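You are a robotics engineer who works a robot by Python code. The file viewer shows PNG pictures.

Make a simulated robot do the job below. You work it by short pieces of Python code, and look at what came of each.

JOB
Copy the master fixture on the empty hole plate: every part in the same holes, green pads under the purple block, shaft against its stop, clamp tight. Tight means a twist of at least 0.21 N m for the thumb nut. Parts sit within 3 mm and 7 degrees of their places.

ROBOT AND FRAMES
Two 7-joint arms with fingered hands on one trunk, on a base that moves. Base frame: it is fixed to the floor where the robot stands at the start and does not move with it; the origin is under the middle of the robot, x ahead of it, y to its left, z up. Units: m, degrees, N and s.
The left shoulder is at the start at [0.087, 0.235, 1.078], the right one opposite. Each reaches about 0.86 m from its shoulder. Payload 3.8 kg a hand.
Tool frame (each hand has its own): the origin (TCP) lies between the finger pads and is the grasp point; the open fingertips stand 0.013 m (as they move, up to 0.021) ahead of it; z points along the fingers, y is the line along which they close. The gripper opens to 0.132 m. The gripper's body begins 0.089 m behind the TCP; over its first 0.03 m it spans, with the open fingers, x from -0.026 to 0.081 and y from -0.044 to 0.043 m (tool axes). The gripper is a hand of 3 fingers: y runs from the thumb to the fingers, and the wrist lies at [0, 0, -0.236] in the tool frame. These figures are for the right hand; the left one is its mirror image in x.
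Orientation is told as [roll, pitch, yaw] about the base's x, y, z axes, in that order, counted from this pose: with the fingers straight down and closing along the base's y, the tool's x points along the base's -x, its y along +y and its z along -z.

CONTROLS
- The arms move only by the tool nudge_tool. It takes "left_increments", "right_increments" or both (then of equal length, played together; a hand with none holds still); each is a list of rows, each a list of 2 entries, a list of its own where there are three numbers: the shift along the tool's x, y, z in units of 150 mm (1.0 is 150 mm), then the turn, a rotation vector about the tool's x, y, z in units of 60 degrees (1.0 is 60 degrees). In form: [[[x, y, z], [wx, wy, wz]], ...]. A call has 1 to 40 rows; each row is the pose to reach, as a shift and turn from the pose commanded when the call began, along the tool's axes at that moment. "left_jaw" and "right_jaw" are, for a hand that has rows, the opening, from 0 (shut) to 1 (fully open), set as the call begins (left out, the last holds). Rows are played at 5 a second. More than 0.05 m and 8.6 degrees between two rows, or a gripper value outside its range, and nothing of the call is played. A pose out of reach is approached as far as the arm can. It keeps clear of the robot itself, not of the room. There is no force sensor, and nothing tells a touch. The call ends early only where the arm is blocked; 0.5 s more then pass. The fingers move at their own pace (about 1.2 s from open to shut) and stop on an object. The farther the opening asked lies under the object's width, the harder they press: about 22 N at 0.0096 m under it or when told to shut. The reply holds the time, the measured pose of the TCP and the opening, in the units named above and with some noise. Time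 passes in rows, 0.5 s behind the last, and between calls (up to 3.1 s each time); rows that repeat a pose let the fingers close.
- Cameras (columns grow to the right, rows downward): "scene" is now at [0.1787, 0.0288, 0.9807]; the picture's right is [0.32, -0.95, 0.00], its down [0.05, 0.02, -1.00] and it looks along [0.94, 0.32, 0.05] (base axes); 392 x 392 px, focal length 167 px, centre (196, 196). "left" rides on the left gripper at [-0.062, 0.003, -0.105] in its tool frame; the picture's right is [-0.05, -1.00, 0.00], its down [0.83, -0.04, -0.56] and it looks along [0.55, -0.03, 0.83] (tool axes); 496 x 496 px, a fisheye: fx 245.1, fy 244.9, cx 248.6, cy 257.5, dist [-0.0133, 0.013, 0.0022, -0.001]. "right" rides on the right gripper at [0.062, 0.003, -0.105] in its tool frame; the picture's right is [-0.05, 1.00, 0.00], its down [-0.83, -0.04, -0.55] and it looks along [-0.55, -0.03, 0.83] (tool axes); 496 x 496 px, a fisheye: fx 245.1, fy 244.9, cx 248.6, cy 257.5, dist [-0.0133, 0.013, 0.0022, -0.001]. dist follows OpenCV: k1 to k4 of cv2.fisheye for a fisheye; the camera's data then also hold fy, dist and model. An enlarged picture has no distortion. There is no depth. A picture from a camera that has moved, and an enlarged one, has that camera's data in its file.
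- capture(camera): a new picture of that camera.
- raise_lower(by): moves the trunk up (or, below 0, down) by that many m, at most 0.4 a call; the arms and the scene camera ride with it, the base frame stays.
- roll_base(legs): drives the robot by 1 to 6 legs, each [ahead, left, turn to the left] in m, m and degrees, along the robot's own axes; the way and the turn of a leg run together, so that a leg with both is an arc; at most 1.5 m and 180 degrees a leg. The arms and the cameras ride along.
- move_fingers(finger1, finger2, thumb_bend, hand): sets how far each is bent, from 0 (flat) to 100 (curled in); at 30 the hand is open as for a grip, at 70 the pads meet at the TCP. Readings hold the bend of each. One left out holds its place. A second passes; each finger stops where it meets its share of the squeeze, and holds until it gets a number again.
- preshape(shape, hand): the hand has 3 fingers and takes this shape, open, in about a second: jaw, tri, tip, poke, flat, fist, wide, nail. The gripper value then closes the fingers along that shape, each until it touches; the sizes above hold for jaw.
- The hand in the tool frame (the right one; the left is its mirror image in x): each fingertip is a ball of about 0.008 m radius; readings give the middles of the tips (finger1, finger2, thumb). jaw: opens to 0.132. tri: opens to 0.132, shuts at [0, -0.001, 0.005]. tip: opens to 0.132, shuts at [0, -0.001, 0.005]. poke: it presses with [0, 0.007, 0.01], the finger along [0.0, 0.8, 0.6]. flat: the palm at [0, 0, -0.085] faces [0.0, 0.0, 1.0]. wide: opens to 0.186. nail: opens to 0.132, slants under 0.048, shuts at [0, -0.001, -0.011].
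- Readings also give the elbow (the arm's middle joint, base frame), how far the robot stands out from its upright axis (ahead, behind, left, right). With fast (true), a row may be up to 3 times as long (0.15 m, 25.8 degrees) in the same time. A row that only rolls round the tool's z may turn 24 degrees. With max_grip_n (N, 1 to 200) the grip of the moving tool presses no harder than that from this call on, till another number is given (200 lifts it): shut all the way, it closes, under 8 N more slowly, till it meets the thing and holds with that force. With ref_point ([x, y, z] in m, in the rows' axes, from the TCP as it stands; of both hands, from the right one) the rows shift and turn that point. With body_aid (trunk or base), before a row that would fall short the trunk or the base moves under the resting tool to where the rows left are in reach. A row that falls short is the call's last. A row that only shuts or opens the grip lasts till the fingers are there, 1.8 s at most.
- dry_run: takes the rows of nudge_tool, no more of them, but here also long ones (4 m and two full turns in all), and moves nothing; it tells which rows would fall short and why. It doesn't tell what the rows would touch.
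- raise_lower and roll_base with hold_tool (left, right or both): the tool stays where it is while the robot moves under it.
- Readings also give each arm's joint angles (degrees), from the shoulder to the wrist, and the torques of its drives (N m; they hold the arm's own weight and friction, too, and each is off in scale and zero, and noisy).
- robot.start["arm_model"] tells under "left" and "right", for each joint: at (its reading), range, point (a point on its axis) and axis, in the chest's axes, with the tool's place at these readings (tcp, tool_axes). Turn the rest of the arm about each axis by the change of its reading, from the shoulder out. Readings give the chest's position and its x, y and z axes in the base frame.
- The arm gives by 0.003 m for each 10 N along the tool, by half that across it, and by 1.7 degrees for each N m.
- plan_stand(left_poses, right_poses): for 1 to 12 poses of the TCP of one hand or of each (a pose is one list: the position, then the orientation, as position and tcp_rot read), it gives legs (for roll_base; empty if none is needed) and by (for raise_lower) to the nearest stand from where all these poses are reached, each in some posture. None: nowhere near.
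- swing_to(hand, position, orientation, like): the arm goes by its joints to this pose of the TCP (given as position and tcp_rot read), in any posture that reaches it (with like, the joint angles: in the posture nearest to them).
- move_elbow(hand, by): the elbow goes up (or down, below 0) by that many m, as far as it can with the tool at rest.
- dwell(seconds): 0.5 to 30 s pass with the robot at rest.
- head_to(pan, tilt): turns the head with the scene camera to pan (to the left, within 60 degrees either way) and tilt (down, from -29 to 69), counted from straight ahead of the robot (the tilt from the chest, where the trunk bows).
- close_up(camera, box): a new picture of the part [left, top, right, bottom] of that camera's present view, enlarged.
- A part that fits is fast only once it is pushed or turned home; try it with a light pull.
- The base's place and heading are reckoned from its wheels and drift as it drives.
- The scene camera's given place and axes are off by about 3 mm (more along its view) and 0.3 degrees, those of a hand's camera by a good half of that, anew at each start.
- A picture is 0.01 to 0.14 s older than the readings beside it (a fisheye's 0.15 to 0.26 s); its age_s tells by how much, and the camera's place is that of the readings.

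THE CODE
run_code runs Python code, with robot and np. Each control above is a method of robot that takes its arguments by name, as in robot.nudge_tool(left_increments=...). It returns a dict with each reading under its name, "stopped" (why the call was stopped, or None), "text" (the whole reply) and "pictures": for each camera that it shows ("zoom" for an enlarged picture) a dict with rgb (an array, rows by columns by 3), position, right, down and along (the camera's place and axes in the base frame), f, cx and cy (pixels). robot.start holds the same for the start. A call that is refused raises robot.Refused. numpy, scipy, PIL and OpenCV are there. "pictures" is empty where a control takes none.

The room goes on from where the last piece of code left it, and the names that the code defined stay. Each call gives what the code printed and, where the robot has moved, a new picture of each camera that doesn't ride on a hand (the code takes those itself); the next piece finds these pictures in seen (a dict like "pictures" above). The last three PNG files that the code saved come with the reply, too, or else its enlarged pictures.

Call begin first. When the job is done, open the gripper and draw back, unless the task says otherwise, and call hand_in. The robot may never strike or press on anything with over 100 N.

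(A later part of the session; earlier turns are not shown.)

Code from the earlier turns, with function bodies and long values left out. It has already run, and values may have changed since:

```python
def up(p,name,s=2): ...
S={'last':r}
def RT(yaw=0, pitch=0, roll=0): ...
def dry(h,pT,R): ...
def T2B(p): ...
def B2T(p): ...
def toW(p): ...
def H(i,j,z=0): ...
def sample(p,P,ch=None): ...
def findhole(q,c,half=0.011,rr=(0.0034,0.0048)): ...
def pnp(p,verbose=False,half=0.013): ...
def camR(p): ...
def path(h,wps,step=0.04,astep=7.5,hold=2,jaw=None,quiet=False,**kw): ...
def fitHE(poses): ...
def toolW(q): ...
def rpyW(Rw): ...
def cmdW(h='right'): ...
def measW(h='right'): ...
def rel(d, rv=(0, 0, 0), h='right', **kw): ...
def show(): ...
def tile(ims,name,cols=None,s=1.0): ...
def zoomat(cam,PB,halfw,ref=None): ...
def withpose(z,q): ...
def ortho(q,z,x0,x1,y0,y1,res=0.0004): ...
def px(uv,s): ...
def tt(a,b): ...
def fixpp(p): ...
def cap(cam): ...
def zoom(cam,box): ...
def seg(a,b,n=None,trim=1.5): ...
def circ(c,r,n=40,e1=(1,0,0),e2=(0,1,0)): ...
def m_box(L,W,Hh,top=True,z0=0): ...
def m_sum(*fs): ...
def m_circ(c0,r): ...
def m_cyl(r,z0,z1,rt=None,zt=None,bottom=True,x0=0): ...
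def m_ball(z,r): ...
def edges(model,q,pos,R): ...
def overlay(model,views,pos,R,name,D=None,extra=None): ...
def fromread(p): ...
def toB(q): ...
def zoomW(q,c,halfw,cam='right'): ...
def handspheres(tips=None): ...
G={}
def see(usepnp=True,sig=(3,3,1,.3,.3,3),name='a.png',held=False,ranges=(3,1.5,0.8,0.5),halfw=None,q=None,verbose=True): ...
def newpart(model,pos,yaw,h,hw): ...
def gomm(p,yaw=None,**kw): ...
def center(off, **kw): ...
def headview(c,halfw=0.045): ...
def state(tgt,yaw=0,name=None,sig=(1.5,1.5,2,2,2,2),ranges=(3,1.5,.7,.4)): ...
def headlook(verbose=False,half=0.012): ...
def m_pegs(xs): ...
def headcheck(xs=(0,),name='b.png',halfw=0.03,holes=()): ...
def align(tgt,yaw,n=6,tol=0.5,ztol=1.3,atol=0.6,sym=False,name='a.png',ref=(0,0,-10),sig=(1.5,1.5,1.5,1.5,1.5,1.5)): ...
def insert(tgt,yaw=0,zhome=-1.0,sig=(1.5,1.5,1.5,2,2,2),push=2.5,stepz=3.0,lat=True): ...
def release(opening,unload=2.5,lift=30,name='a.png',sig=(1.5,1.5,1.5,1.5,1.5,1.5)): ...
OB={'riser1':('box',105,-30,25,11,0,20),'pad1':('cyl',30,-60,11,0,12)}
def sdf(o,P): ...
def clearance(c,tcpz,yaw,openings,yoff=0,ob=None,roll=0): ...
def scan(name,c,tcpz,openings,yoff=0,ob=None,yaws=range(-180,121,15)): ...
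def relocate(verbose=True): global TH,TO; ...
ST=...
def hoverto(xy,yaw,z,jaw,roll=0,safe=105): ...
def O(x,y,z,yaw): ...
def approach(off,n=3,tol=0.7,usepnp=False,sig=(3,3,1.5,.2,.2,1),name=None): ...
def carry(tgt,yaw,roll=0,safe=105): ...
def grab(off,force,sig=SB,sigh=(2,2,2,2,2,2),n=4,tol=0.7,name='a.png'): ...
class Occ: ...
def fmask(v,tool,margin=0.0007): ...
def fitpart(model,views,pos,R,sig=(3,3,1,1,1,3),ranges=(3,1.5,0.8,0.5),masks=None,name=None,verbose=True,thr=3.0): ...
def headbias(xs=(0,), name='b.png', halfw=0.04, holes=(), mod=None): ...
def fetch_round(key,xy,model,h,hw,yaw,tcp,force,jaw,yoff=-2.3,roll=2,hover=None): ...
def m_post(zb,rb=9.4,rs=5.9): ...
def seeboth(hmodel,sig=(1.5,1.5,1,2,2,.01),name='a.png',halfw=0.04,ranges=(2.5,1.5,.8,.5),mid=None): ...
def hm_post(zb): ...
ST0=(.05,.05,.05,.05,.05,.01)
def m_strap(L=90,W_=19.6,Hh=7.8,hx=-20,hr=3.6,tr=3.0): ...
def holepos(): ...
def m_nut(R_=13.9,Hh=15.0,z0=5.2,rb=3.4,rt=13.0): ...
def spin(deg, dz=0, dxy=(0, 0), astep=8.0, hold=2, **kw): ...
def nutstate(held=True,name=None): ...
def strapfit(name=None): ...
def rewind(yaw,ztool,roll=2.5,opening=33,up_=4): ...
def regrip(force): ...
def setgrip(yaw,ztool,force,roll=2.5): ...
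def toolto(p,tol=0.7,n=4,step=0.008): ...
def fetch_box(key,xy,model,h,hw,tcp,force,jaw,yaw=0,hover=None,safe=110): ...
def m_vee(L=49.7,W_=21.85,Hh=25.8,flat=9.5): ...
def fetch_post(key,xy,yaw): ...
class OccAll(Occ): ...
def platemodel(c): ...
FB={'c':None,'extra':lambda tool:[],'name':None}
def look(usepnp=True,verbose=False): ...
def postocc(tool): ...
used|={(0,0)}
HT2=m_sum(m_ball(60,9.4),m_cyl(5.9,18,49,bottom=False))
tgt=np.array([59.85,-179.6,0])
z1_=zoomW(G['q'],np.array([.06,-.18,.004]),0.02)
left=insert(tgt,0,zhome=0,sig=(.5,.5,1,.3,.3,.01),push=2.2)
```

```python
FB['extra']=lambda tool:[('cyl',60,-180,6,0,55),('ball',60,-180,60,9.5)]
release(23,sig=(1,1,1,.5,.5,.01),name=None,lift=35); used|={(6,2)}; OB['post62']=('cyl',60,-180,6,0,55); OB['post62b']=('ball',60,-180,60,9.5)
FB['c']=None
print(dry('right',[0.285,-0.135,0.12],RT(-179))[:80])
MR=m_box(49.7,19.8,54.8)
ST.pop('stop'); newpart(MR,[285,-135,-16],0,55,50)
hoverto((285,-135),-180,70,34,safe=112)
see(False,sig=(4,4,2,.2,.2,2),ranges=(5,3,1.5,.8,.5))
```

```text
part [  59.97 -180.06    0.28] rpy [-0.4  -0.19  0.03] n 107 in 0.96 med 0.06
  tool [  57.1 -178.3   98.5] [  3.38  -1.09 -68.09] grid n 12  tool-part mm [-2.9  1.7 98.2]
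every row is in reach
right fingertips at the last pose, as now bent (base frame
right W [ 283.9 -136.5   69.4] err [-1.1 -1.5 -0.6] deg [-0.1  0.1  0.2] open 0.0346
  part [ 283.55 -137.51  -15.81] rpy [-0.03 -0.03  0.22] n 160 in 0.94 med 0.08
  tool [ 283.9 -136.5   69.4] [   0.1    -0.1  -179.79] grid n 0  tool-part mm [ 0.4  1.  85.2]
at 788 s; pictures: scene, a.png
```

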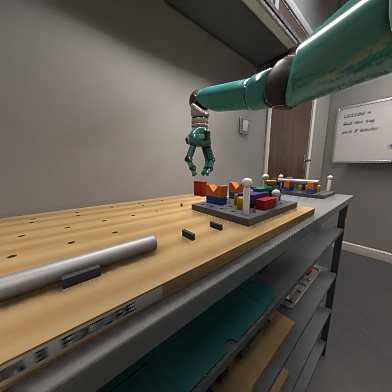

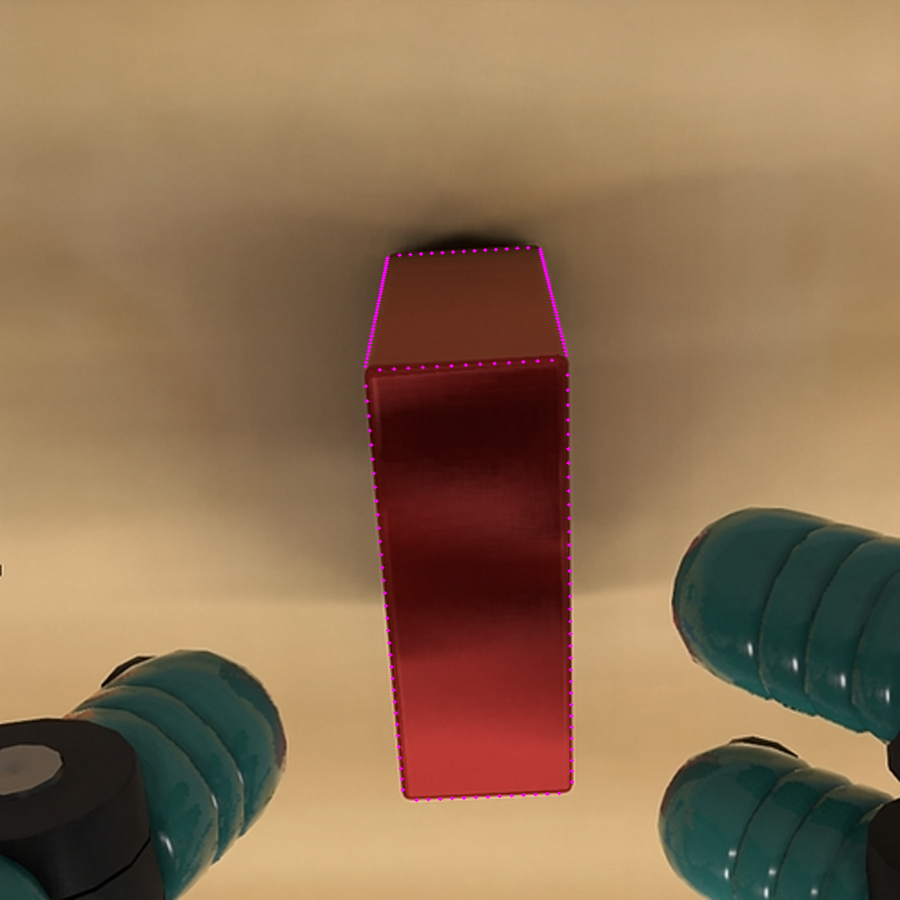

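```python
grab(O(-0.4,-0.6,50,-180),16)
rel((0,0,8),step=0.002,quiet=True)
see(False,held=True)
print(S['last']['right_opening'])
```

```text
approach err [-0.5 -1.1  1.4] meas-cmd z 0.4
  approach err [-0.4  0.   0.2] meas-cmd z -0.6
right W [ 284.5 -136.5   33.7] err [-0.7 -1.8 -0.7] deg [-0.1  0.1  0.2] open 0.0156
[[0.0115, 0.0173, 0.0051], [-0.0122, 0.0155, 0.0049], [-0.0005, -0.0153, 0.0032]]
  part [ 284.52 -137.8   -15.98] rpy [-0.07 -0.08 -0.12] n 135 in 0.91 med 0.07
  tool [ 284.5 -136.5   33.7] [   0.1    -0.1  -179.79] grid n 0  tool-part mm [ 0.   1.3 49.7]
  part [ 283.87 -136.27   -8.42] rpy [ 0.68  0.04 -0.1 ] n 152 in 0.94 med 0.06
  tool [ 283.9 -135.7   41.6] [   0.     -0.1  -179.79] grid n 0  tool-part mm [ 0.1  0.6 50. ]
  opening 0.0156
  part [ 282.97 -135.38    0.6 ] rpy [ 0.71  0.11 -0.32] n 158 in 0.91 med 0.07
  tool [ 283.  -134.9   50.5] [   0.     -0.1  -179.79] grid n 0  tool-part mm [ 0.1  0.5 49.9]
0.016
at 795 s; pictures: scene, a.png
```

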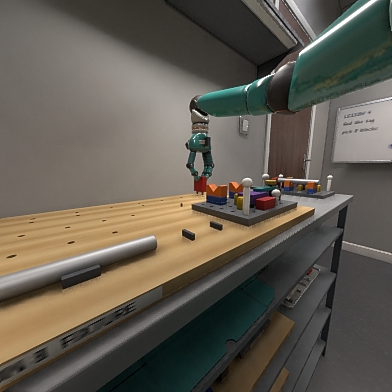

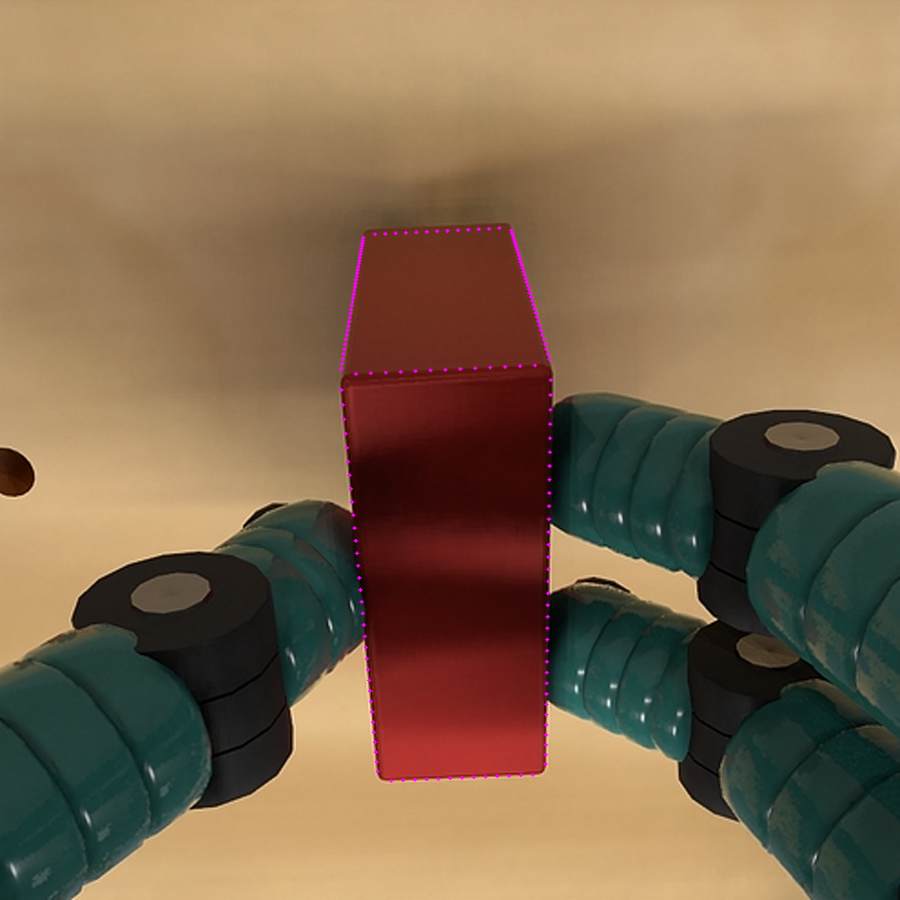

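```python
print(clearance((105,-180),50,-180,[16,30]))
carry((105,-180,32),-180,safe=125)
q=look(True); print(q['n'])
see(True,held=True,q=q)
from PIL import Image
Image.fromarray(q['rgb']).resize((992,992)).save('b.png')
```

```text
(10.2, 'v2')
right W [ 103.7 -179.8   79.3] err [-1.3 -0.3 -2.6] deg [-0.   0.2  0.1] open 0.0153
6
  part [ 102.87 -178.91   30.12] rpy [ 0.5   0.25 -1.09] n 156 in 0.83 med 0.10
  tool [ 103.4 -178.7   80.5] [  -0.07   -0.32 -179.87] grid n 6  tool-part mm [ 0.5  0.2 50.4]
at 799 s; pictures: scene, a.png, b.png
```

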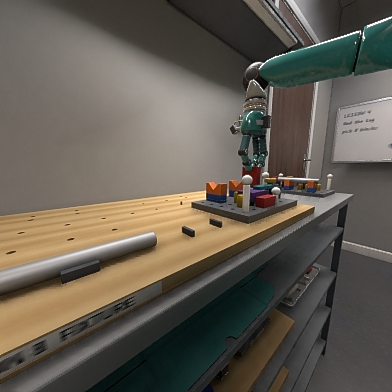

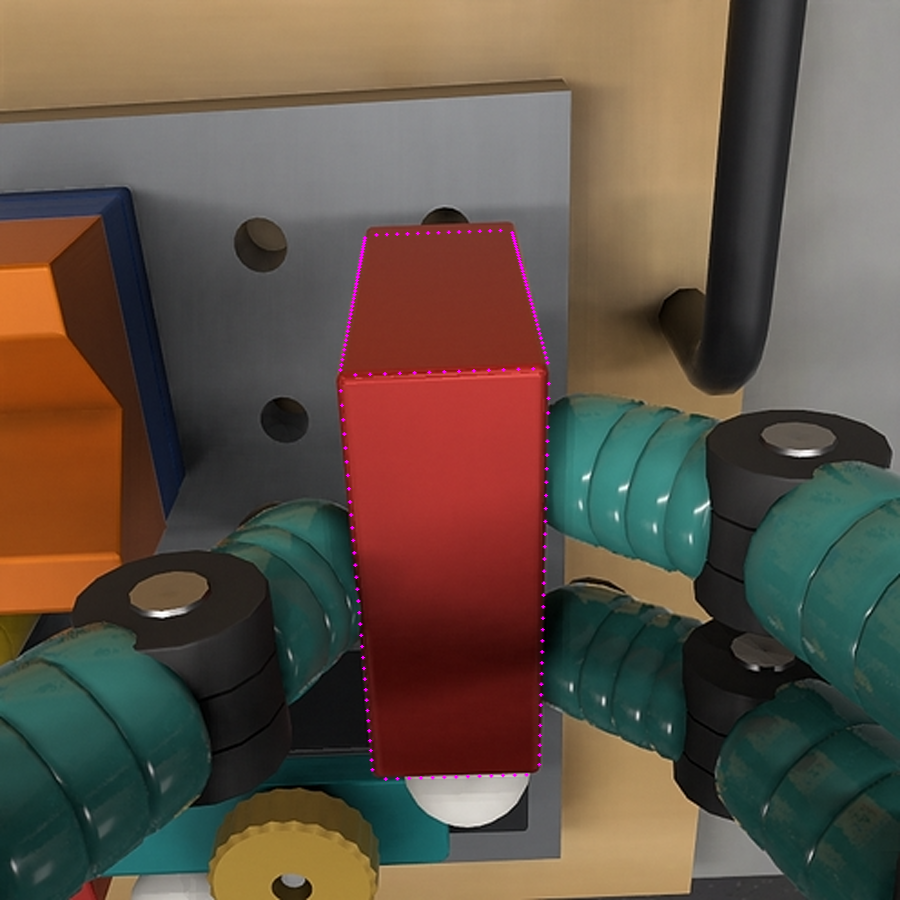

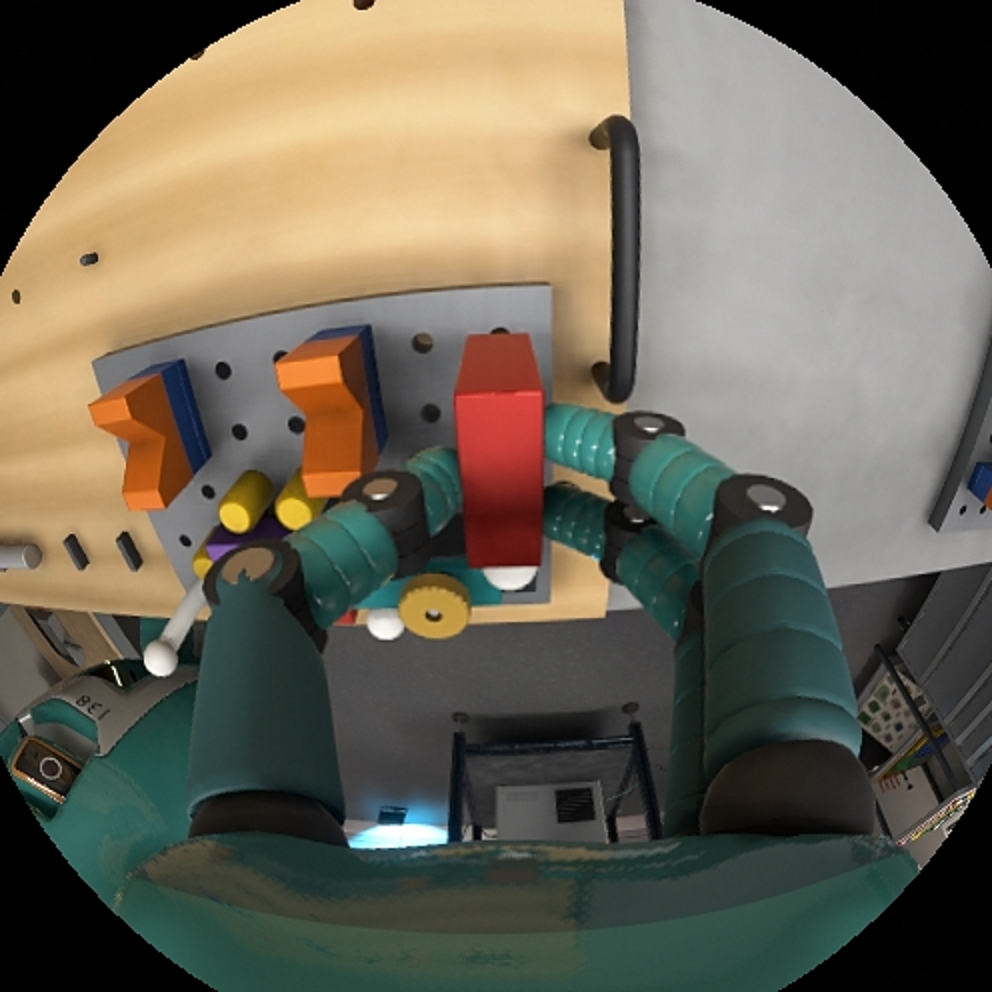

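```python
FB['c']=np.array([.115,-.16,0]); FB['extra']=lambda t:[]; FB['name']='b.png'
align([105,-180,14.5],0)
```

```text
 it 0 err mm [  1.92  -1.01 -15.39] deg [-0.09  0.36  0.96] grid -1
 it 1 err mm [-1.29 -1.21 -1.34] deg [-0.11  0.43  0.13] grid -1
 it 2 err mm [-0.13 -0.92 -0.28] deg [-0.11  0.49 -0.05] grid -1
 it 3 err mm [-0.34  0.72  0.1 ] deg [-0.12  0.5  -0.01] grid -1
 it 4 err mm [ 0.5  -0.14 -0.22] deg [-0.11  0.48  0.02] grid -1
 it 5 err mm [ 0.16 -0.86 -0.29] deg [-0.13  0.52 -0.03] grid -1
 it 6 err mm [ 0.04  1.35 -0.92] deg [0.78 0.41 0.13] grid -1
at 803 s; pictures: scene, b.png, a.png
```

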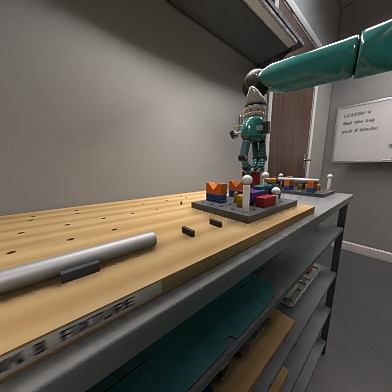

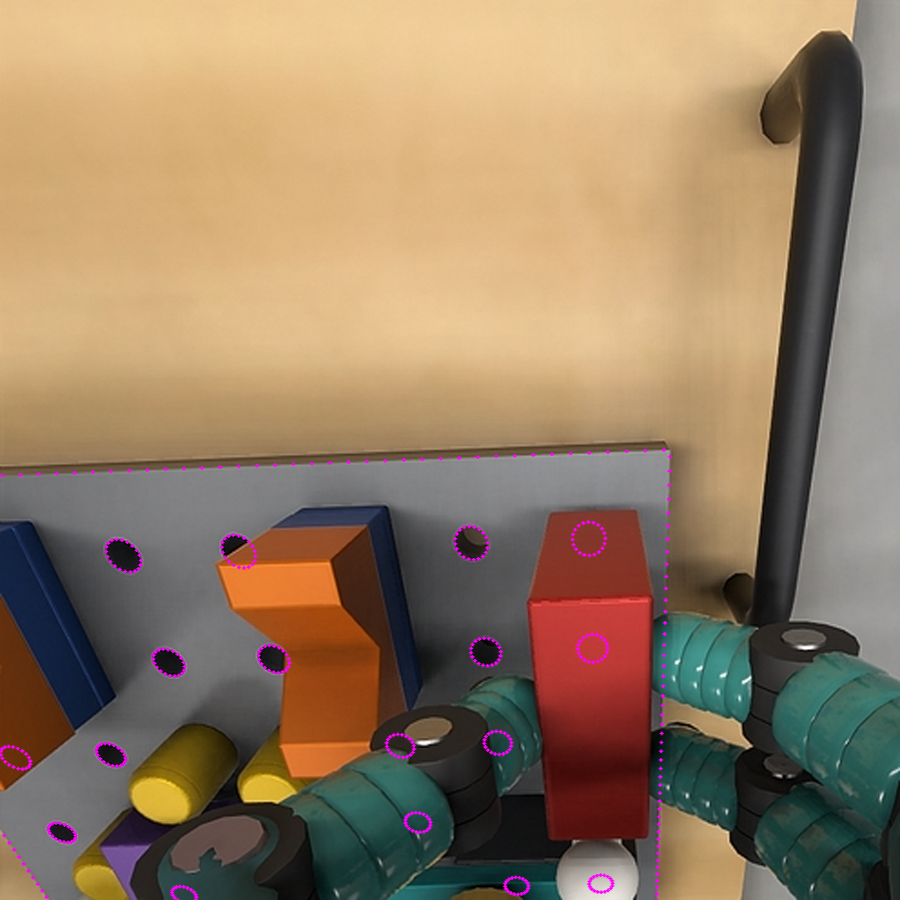

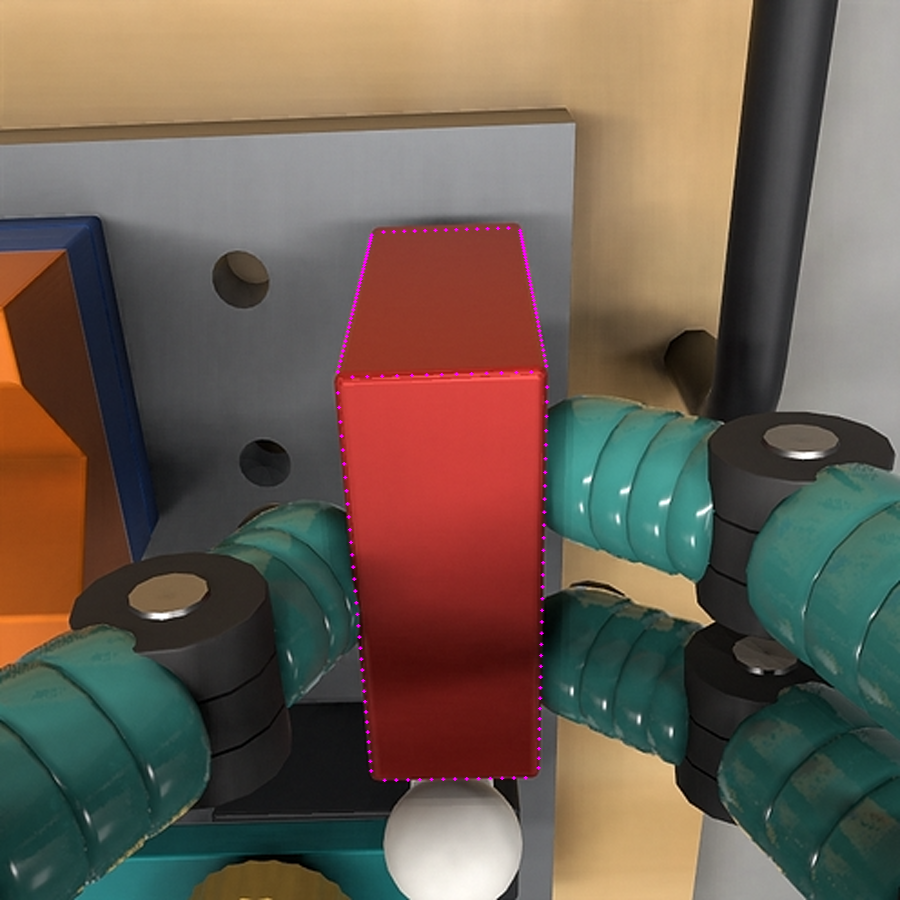

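```python
FB['name']=None
state([105,-180,0],0,name='a.png')
headview((105,-180,20),0.06)
```

```text
part-tgt [ 0.12 -1.26 15.52] rpy [-0.9 -0.6 -0.1] tool-part [-0.3  1.1 50.3] tool-cmd [-1.2  0.9 -0.2] grid -1 tq [7.06, 5.77, 6.5, -1.15]
at 803 s; pictures: a.png
```

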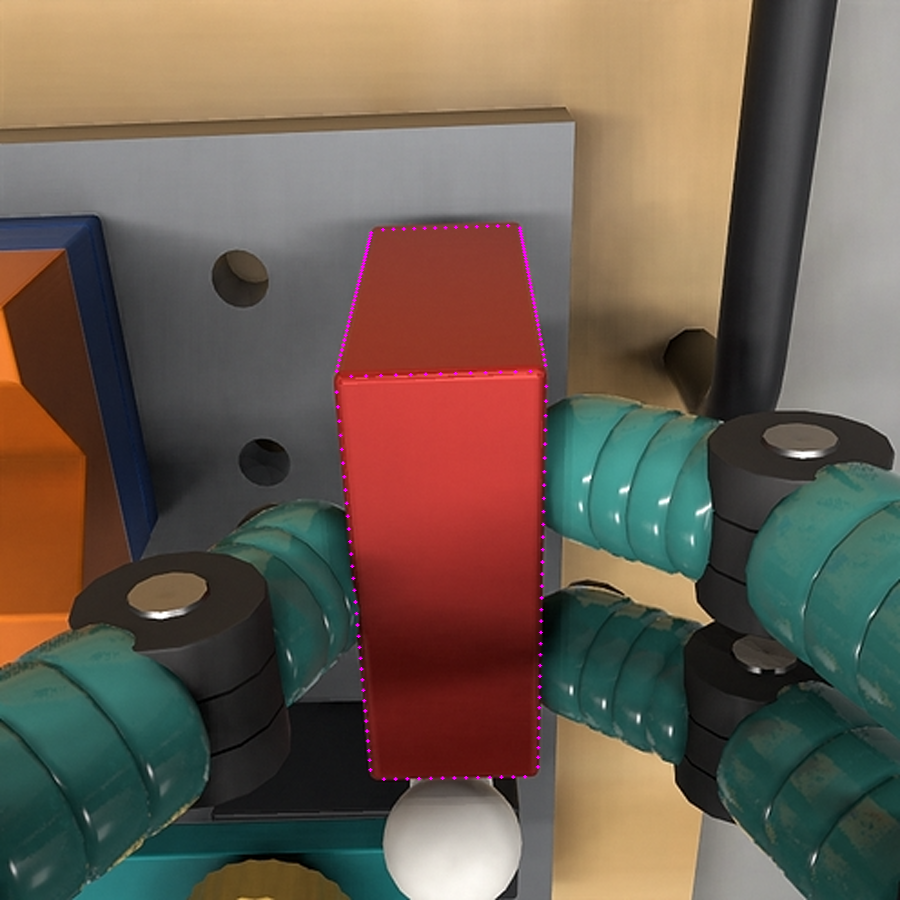

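```python
b=headbias((-15,15),holes=[(90,-180,0),(120,-180,0)],halfw=0.06)
print(S['last']['right_fingertips'],S['last']['right_opening'])
```

```text
head shift [0.26 0.2  0.22] along ray 0.30 rest [ 0.19  0.13 -0.07] bias [0.21 0.07 0.25]
[[0.012, 0.0157, 0.0045], [-0.0121, 0.015, 0.0043], [-0.0003, -0.0164, 0.0043]] 0.0152
at 803 s; pictures: b.png
```

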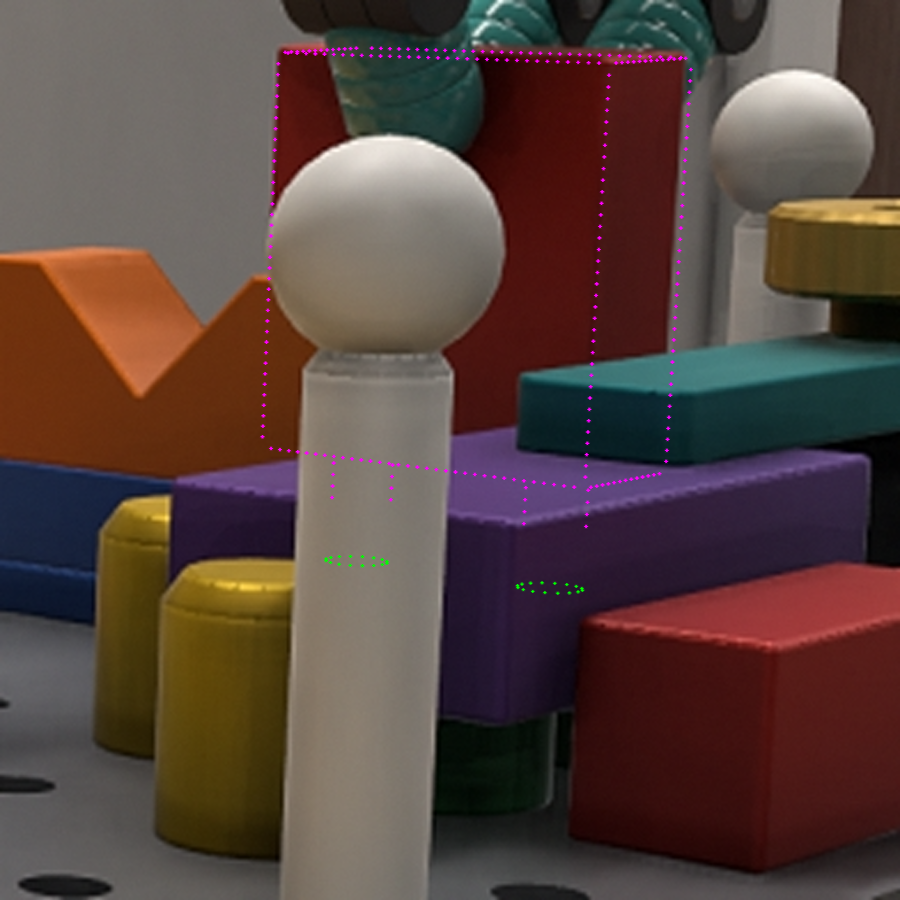

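```python
e=align([105,-180,13.5],0,n=5,tol=0.55)
if np.hypot(*e[:2])<0.8: insert([105,-180,0],0,zhome=0)
see(True,held=True)
```

```text
it 0 err mm [-0.09  1.42 -1.97] deg [0.84 0.5  0.09] grid -1
 it 1 err mm [ 0.35  0.95 -0.3 ] deg [ 0.29 -0.43  0.07] grid -1
 it 2 err mm [ 0.19  1.22 -0.41] deg [ 0.34 -0.34  0.15] grid -1
 it 3 err mm [-0.35 -0.86  0.02] deg [ 0.37 -0.39  0.19] grid -1
 it 4 err mm [-0.49  0.64 -0.53] deg [ 0.37 -0.37  0.16] grid -1
 it 5 err mm [-0.56  0.05  0.34] deg [ 0.39 -0.34  0.12] grid -1
  part-tgt [ 0.83 -0.01 13.22] rpy [-0.4  0.2 -0.1] tool-part [ 0.4  0.7 50.3] tool-cmd [-0.2  0.9 -0.6] grid -1 tq [7.42, 6.33, 6.58, -1.25]
  part-tgt [ 1.    1.3  10.78] rpy [-0.4  0.2 -0.1] tool-part [ 0.3  0.7 50.2] tool-cmd [ 0.3  2.1 -0.1] grid -1 tq [7.29, 6.09, 6.87, -1.28]
  part-tgt [-0.18  0.13  7.97] rpy [-0.5  0.5 -0.2] tool-part [ 0.6  0.7 50.2] tool-cmd [-0.2  1.4  0.1] grid -1 tq [7.22, 6.44, 6.47, -1.24]
  part-tgt [-0.57 -0.01  4.29] rpy [-0.4  0.9 -0.2] tool-part [ 1.   0.6 50.3] tool-cmd [-0.3  1.2 -0.5] grid -1 tq [7.01, 6.71, 6.28, -1.31]
  part-tgt [-0.58 -0.    1.65] rpy [-0.3  0.9 -0.2] tool-part [ 1.   0.5 50.3] tool-cmd [-0.5  1.2 -0.1] grid -1 tq [7.25, 6.12, 6.44, -1.51]
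  part-tgt [-0.55 -0.17 -0.99] rpy [ 0.2  0.3 -0.1] tool-part [ 0.5  0.1 50.3] tool-cmd [-1.3  0.6 -0.2] grid -1 tq [7.09, 6.41, 6.36, -1.6]
  part-tgt [ 0.07 -0.19 -0.27] rpy [-0.1  0.9 -0.2] tool-part [ 0.9  0.3 49.9] tool-cmd [-0.5  0.7  1.2] grid -1 tq [6.37, 6.02, 5.92, -1.28]
  part-tgt [-0.22 -0.14 -0.82] rpy [-0.2  0.1 -0.2] tool-part [ 0.3  0.4 49.9] tool-cmd [-1.3  0.7  1.6] grid -1 tq [6.11, 5.08, 5.41, -1.74]
  part-tgt [ 0.02 -0.2  -0.72] rpy [-0.1 -0.  -0.1] tool-part [ 0.1  0.3 49.5] tool-cmd [-1.4  0.6  2.4] grid -1 tq [6.08, 5.26, 4.63, -0.73]
 end: left -0.7 load 2.9 slip 0.8
  part [ 105.02 -180.21   -0.68] rpy [-0.11 -0.05 -0.08] n 174 in 0.97 med 0.11
  tool [ 105.1 -179.9   48.8] [  -0.67   -0.92 -178.97] grid n -1  tool-part mm [ 0.1  0.3 49.5]
at 814 s; pictures: scene, a.png
```

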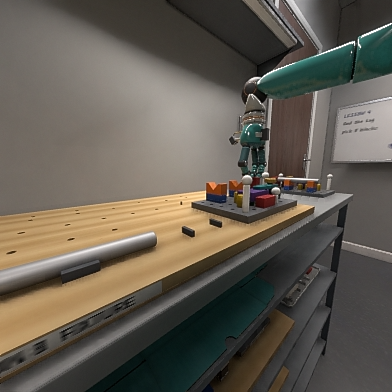

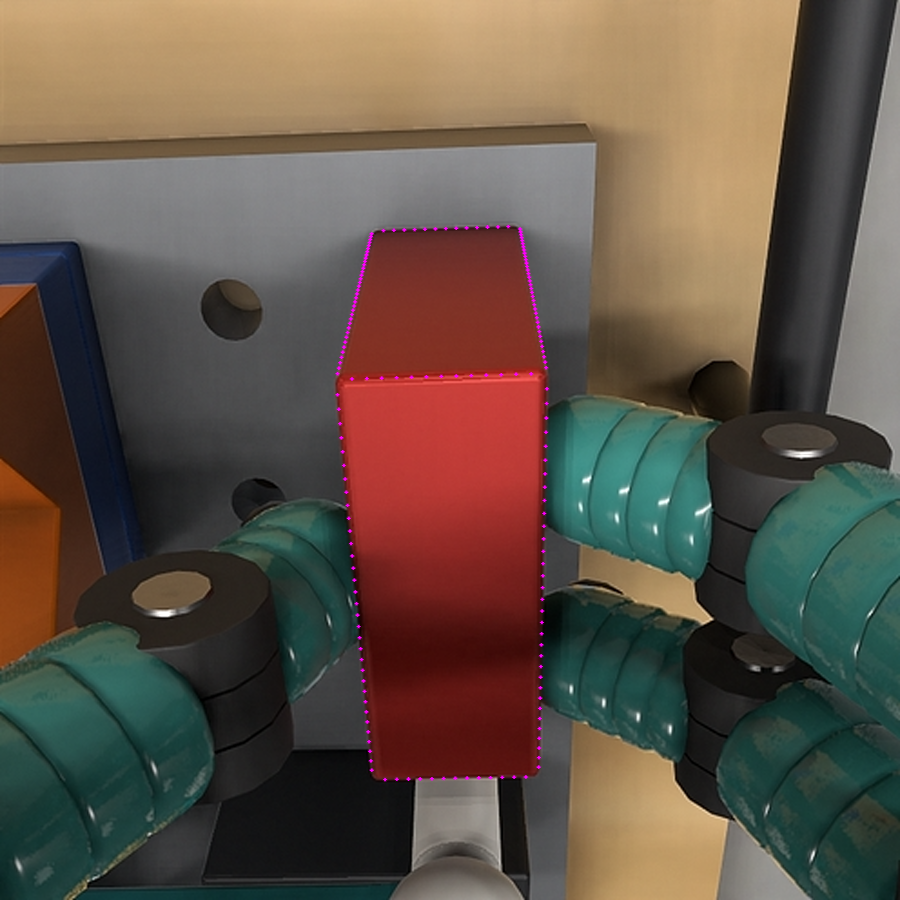

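```python
release(30)
used|={(6,3),(6,4)}; OB['stop']=('box',105,-180,25,10,0,55)
```

```text
part [ 105.07 -179.99   -1.07] rpy [-0.08 -0.56 -0.28] n 172 in 0.98 med 0.09
  tool [ 105.2 -179.1   79.1] [  -0.61   -0.96 -178.95] grid n -1  tool-part mm [ 0.2  0.9 80.2]
at 818 s; pictures: scene, a.png
```

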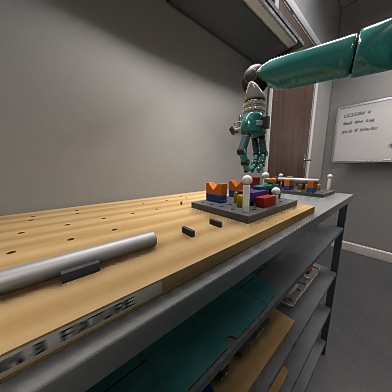

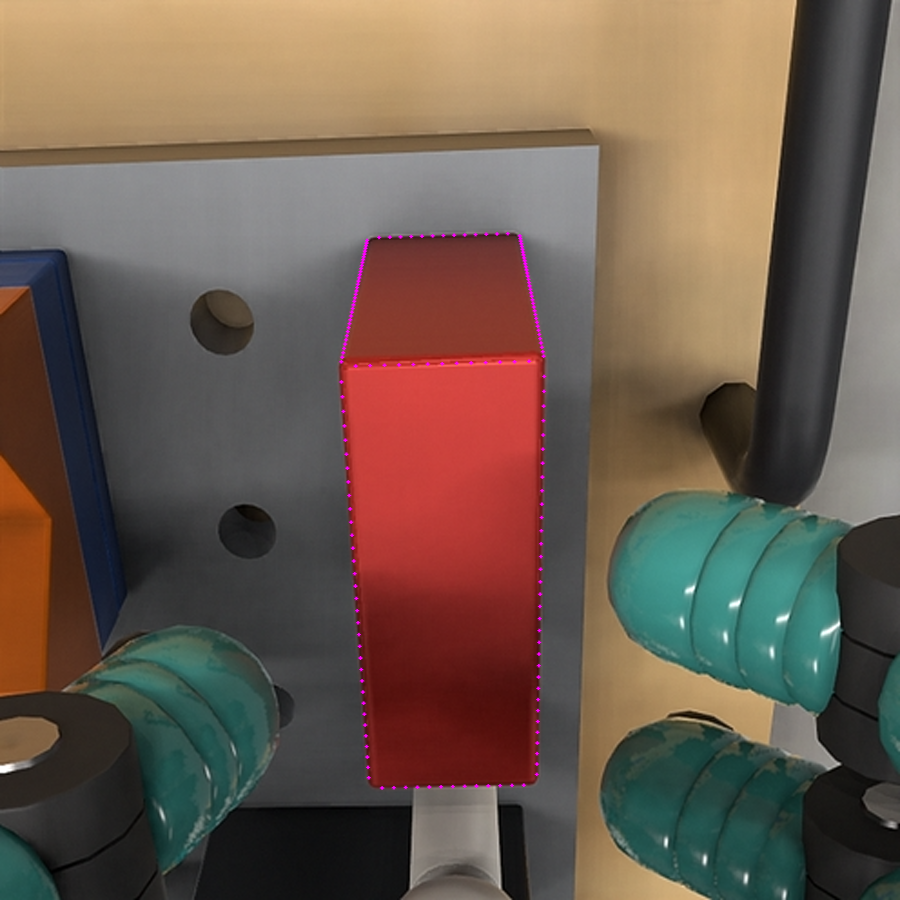

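```python
print(B2T(np.array(S['last']['left_position']))*1000 if 'left_position' in S['last'] else list(S['last'].keys()))
for p in [(20,259,120),(20,259,0)]:
    print(dry('right',T2B(np.array(p)/1000),RT(-90)))
```

```text
[-136.18851484  793.56159303  182.62758963]
right hand would fall short: row 4, 5, 6, 7, 8, 9, 10, 11, 12 (row 4: joint 3, 6 at its end (1 is at the shoulder); short by 0.062 m and 5.0 degrees; no clear posture reaches the last pose from here; with body_aid the robot looks for a place from which the rows are in reach)
right fingertips at the last pose, as now bent (base frame): [[1.063, 0.488, 1.868], [1.07, 0.465, 1.868], [1.021, 0.463, 1.868]]
right hand would fall short: row 4, 5, 6, 7, 8, 9, 10, 11 (row 4: joint 3, 6 at its end (1 is at the shoulder); short by 0.056 m and 5.0 degrees; no clear posture reaches the last pose from here; with body_aid the robot looks for a place from which the rows are in reach)
right fingertips at the last pose, as now bent (base frame): [[1.063, 0.488, 1.747], [1.07, 0.465, 1.747], [1.021, 0.463, 1.748]]
at 818 s; pictures: scene
```

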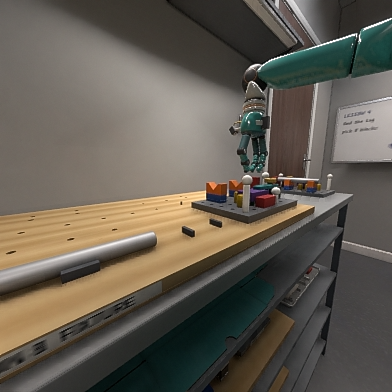

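```python
for p in [(20,259,120),(20,259,0),(105,-75,130),(105,-75,45)]:
    print(p,dry('right',np.array(p)/1000,RT(-90)))
```

```text
(20, 259, 120) every row is in reach
right fingertips at the last pose, as now bent (base frame): [[0.566, 0.306, 0.991], [0.573, 0.283, 0.991], [0.524, 0.281, 0.992]]
(20, 259, 0) every row is in reach
right fingertips at the last pose, as now bent (base frame): [[0.566, 0.306, 0.871], [0.573, 0.283, 0.871], [0.524, 0.281, 0.872]]
(105, -75, 130) every row is in reach
right fingertips at the last pose, as now bent (base frame): [[0.744, 0.011, 1.001], [0.751, -0.012, 1.001], [0.703, -0.014, 1.002]]
(105, -75, 45) every row is in reach
right fingertips at the last pose, as now bent (base frame): [[0.744, 0.011, 0.916], [0.751, -0.012, 0.916], [0.703, -0.014, 0.917]]
at 818 s; pictures: scene
```

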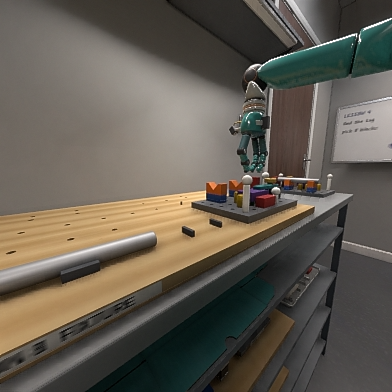

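```python
hoverto((20,259),-90,80,44,safe=125)
FB['c']=None
q=look(False); Image.fromarray(q['rgb']).resize((992,992)).save('b.png')
z=zoomW(q,np.array([.02,.259,-.005]),0.1); Image.fromarray(z['rgb']).save('a.png')
QS1=(q,z); print(z['rgb'].shape)
```

```text
right W [ 17.6 256.4  80.4] err [-2.4 -2.6  0.4] deg [ 0.  -0.1  0.1] open 0.0448
(496, 496, 3)
at 822 s; pictures: scene, b.png, a.png
```

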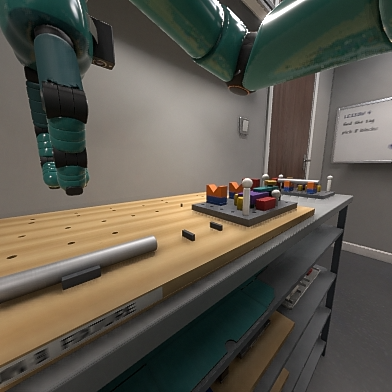

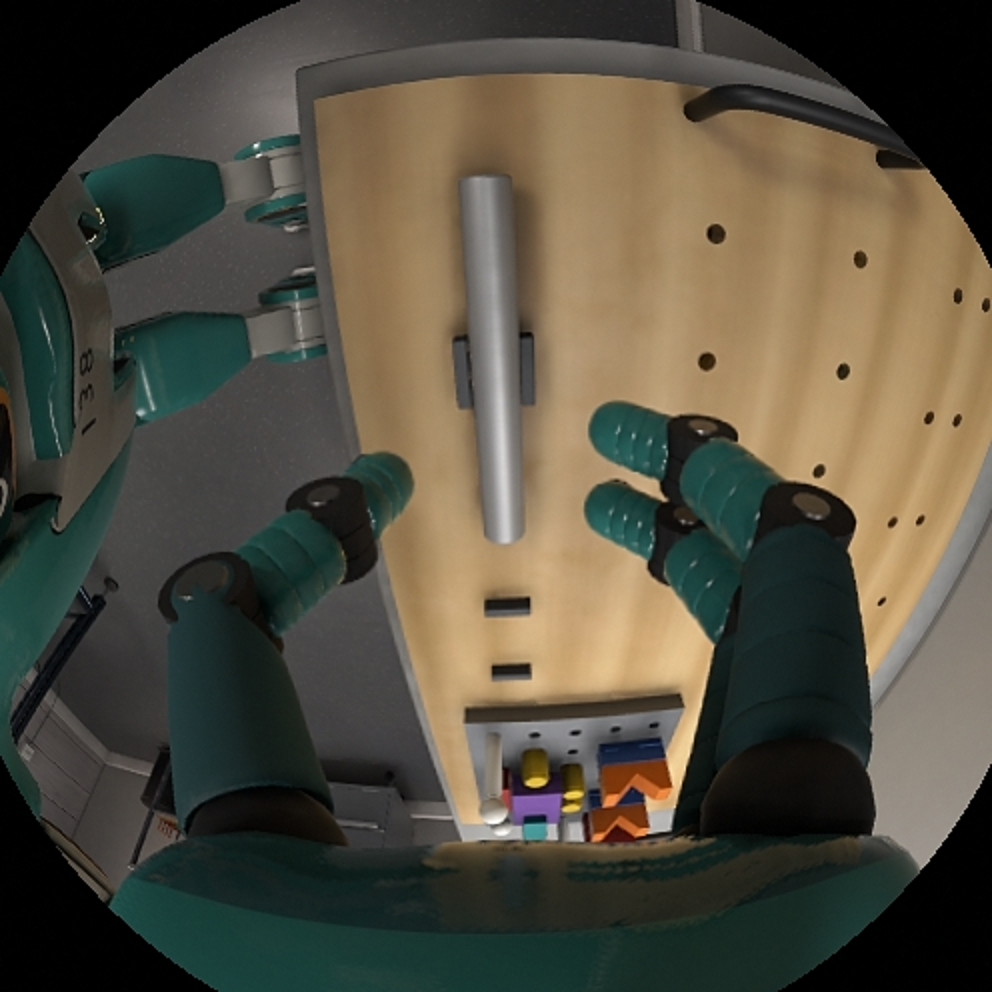

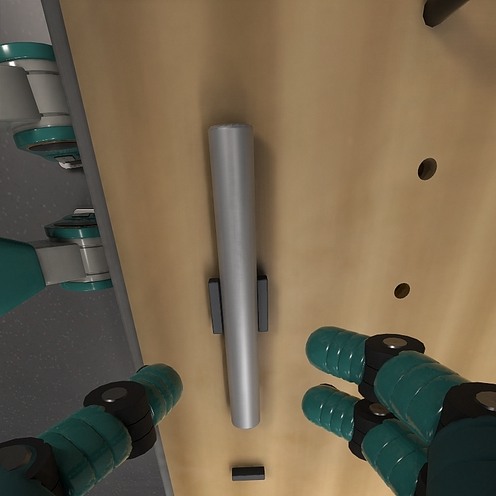

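```python
def m_shaft(r,L,ends=True,yr=None):
    def f(c):
        o=[]; d=np.hypot(c[0],c[2]); a0=np.arctan2(c[2],c[0]); da=np.arccos(min(1,r/d))
        y0,y1=yr or (-L/2,L/2)
        for s in(-1,1):
            a=a0+s*da; o.append(seg((r*np.cos(a),y0,r*np.sin(a)),(r*np.cos(a),y1,r*np.sin(a)),n=50,trim=2))
        if ends:
            for s in(-1,1):
                P,T=circ((0,s*L/2,0),r,64,(1,0,0),(0,0,1)); k=(P[:,0]*c[0]+P[:,2]*c[2])/d/r
                if s*c[1]>L/2: k=k<np.cos(da)-0.1
                else: k=k>np.cos(da)+0.1
                o.append((P[k],T[k]))
        return o
    return f
q,z=QS1
hq=headlook(); hz=zoomW(hq,np.array([.02,.24,-.005]),0.09,'scene')
for r,L in[(10,160),(10,150),(11,160),(9,160)]:
    print(r,L); pos,R=fitpart(m_shaft(r,L),[z],np.array([.02,.259,(-16+r)/1000]),np.eye(3),sig=(5,5,.1,.05,.01,3),ranges=(6,4,2,1,.6),name=None)
pos,R=fitpart(m_shaft(10,160),[z],np.array([.02,.259,-.006]),np.eye(3),sig=(5,5,.1,.05,.01,3),ranges=(6,4,2,1,.6),name='a.png')
overlay(m_shaft(10,160),[hz],pos,R,'b.png')
```

```text
10 160
  part [ 17.01 256.69  -6.01] rpy [0.   0.   0.09] n 124 in 0.67 med 0.14
10 150
  part [ 17.01 261.67  -6.  ] rpy [-0.   0.   0.1] n 120 in 0.72 med 0.10
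11 160
  part [ 16.49 256.52  -5.  ] rpy [ 0.    0.   -1.75] n 82 in 0.57 med 0.21
9 160
  part [ 16.33 256.99  -6.99] rpy [-0.   -0.   -0.21] n 100 in 0.68 med 0.17
  part [ 17.01 256.69  -6.01] rpy [0.   0.   0.09] n 124 in 0.67 med 0.14
at 822 s; pictures: a.png, b.png
```

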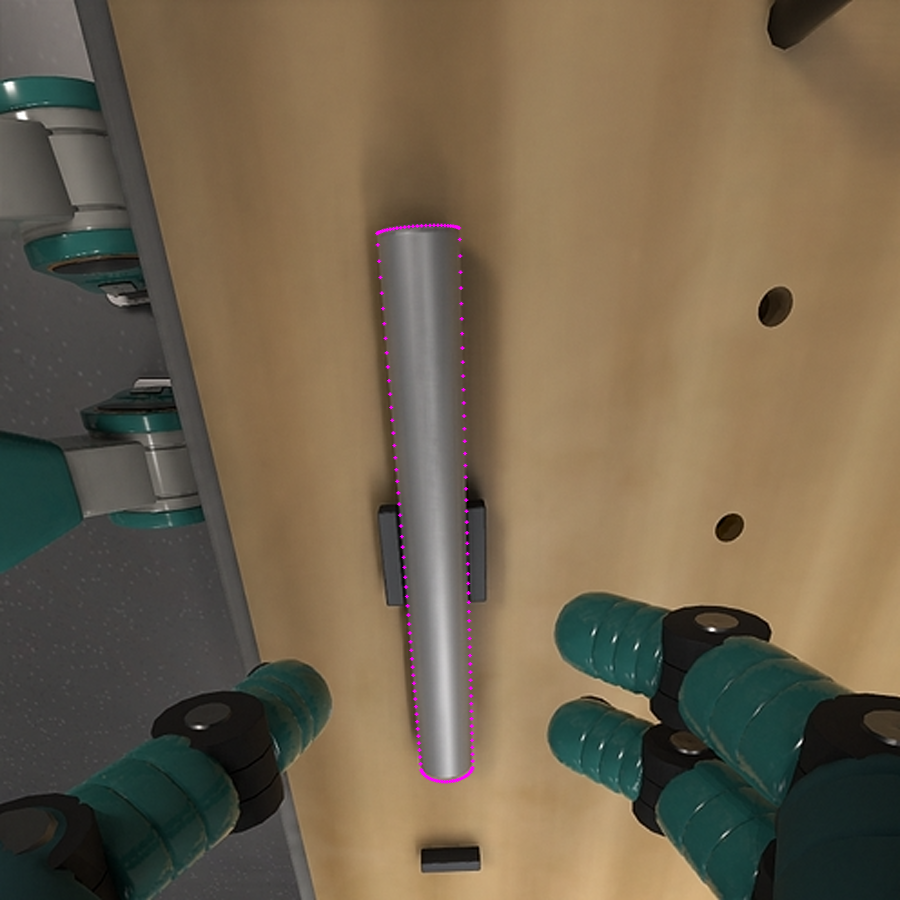

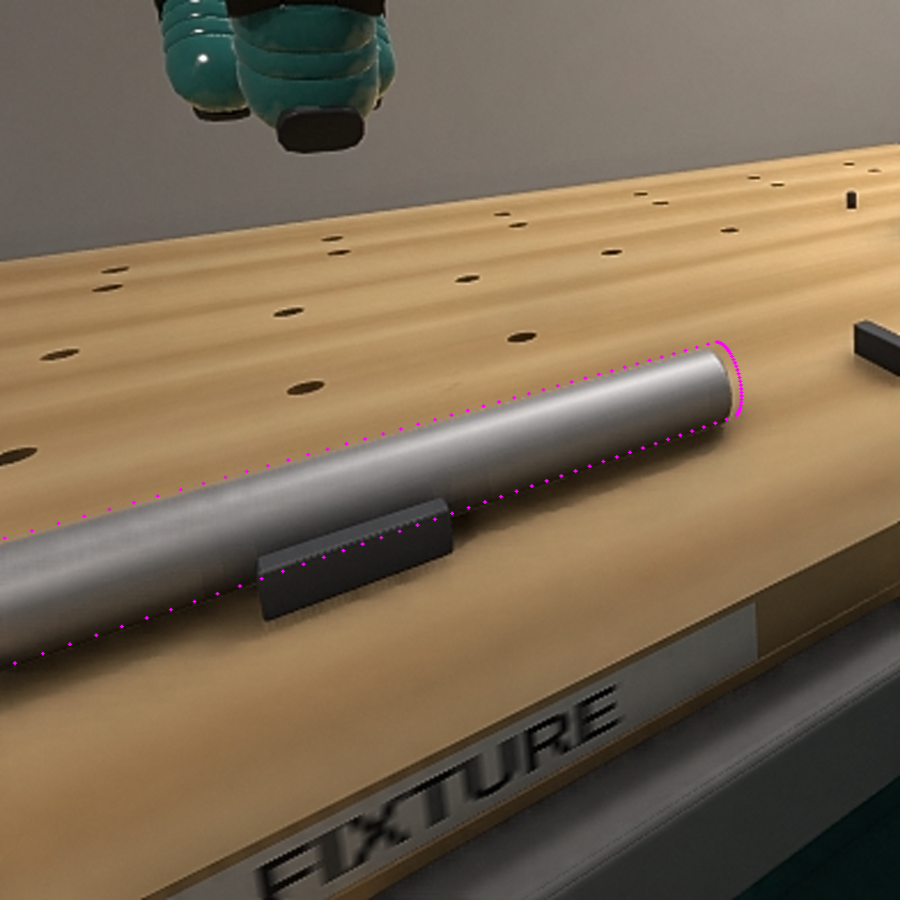

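```python
MBAR=m_box(4,30,8) if False else None
def hit(q,uv,zz):
    d=q['along']+q['right']*(uv[0]-q['cx'])/q['f']+q['down']*(uv[1]-q['cy'])/q['f']
    return (q['position']+d*(zz/1000-q['position'][2])/d[2])*1000
s=496/900
for uv in[(379,507),(397,506),(387,602),(485,500),(470,500),(486,599)]:
    print(uv,hit(z,np.array(uv)*s,-8).round(1))
hs=hz['rgb'].shape[0]/900
for uv,zz in[((266,619),-16),((452,552),-16),((261,573),-8),((450,511),-8)]:
    print(uv,hit(hz,np.array(uv)*hs,zz).round(1))
```

```text
(379, 507) [  0.9 272.8  -8. ]
(397, 506) [  6.4 272.8  -8. ]
(387, 602) [  0.5 242.7  -8. ]
(485, 500) [ 33.  273.2  -8. ]
(470, 500) [ 28.5 273.4  -8. ]
(486, 599) [ 33.1 242.   -8. ]
(266, 619) [ -0.2 273.9 -16. ]
(452, 552) [ -0.7 244.7 -16. ]
(261, 573) [  1.5 273.7  -8. ]
(450, 511) [  0.7 244.   -8. ]
at 822 s; pictures: none, as the robot has not moved
```

```python
MSH=m_shaft(10,159)
newpart(MSH,[17,257.5,-6],0,0,75)
G['mid']=np.array([0,.02,0])
gomm((19,301,22),-90,jaw=38/132,step=0.02)
see(False,sig=(3,3,1.5,.05,.01,1),ranges=(4,2,1,.6))
approach(np.array([-0.8,43,8]),n=3,sig=(3,3,1.5,.05,.01,1),name='a.png')
zz=headview((17,290,-5),0.05); Image.fromarray(zz['rgb']).resize((900,900)).save('b.png')
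```

```text
right W [ 16.4 302.8  22.4] err [-2.6  1.8  0.4] deg [0.  0.  0.1] open 0.0371
  part [ 16.57 257.22  -8.8 ] rpy [ 0.01  0.   -0.  ] n 132 in 0.77 med 0.07
  tool [ 16.4 302.8  22.4] [  0.     0.   -89.89] grid n 0  tool-part mm [-0.1 45.6 31.2]
  approach err [ 0.6 -2.1 -1.5] meas-cmd z 0.6
  approach err [ 0.5 -0.7 -1. ] meas-cmd z 0.9
  approach err [ 0.5 -0.8 -1. ] meas-cmd z 0.4
at 826 s; pictures: scene, a.png, b.png
```

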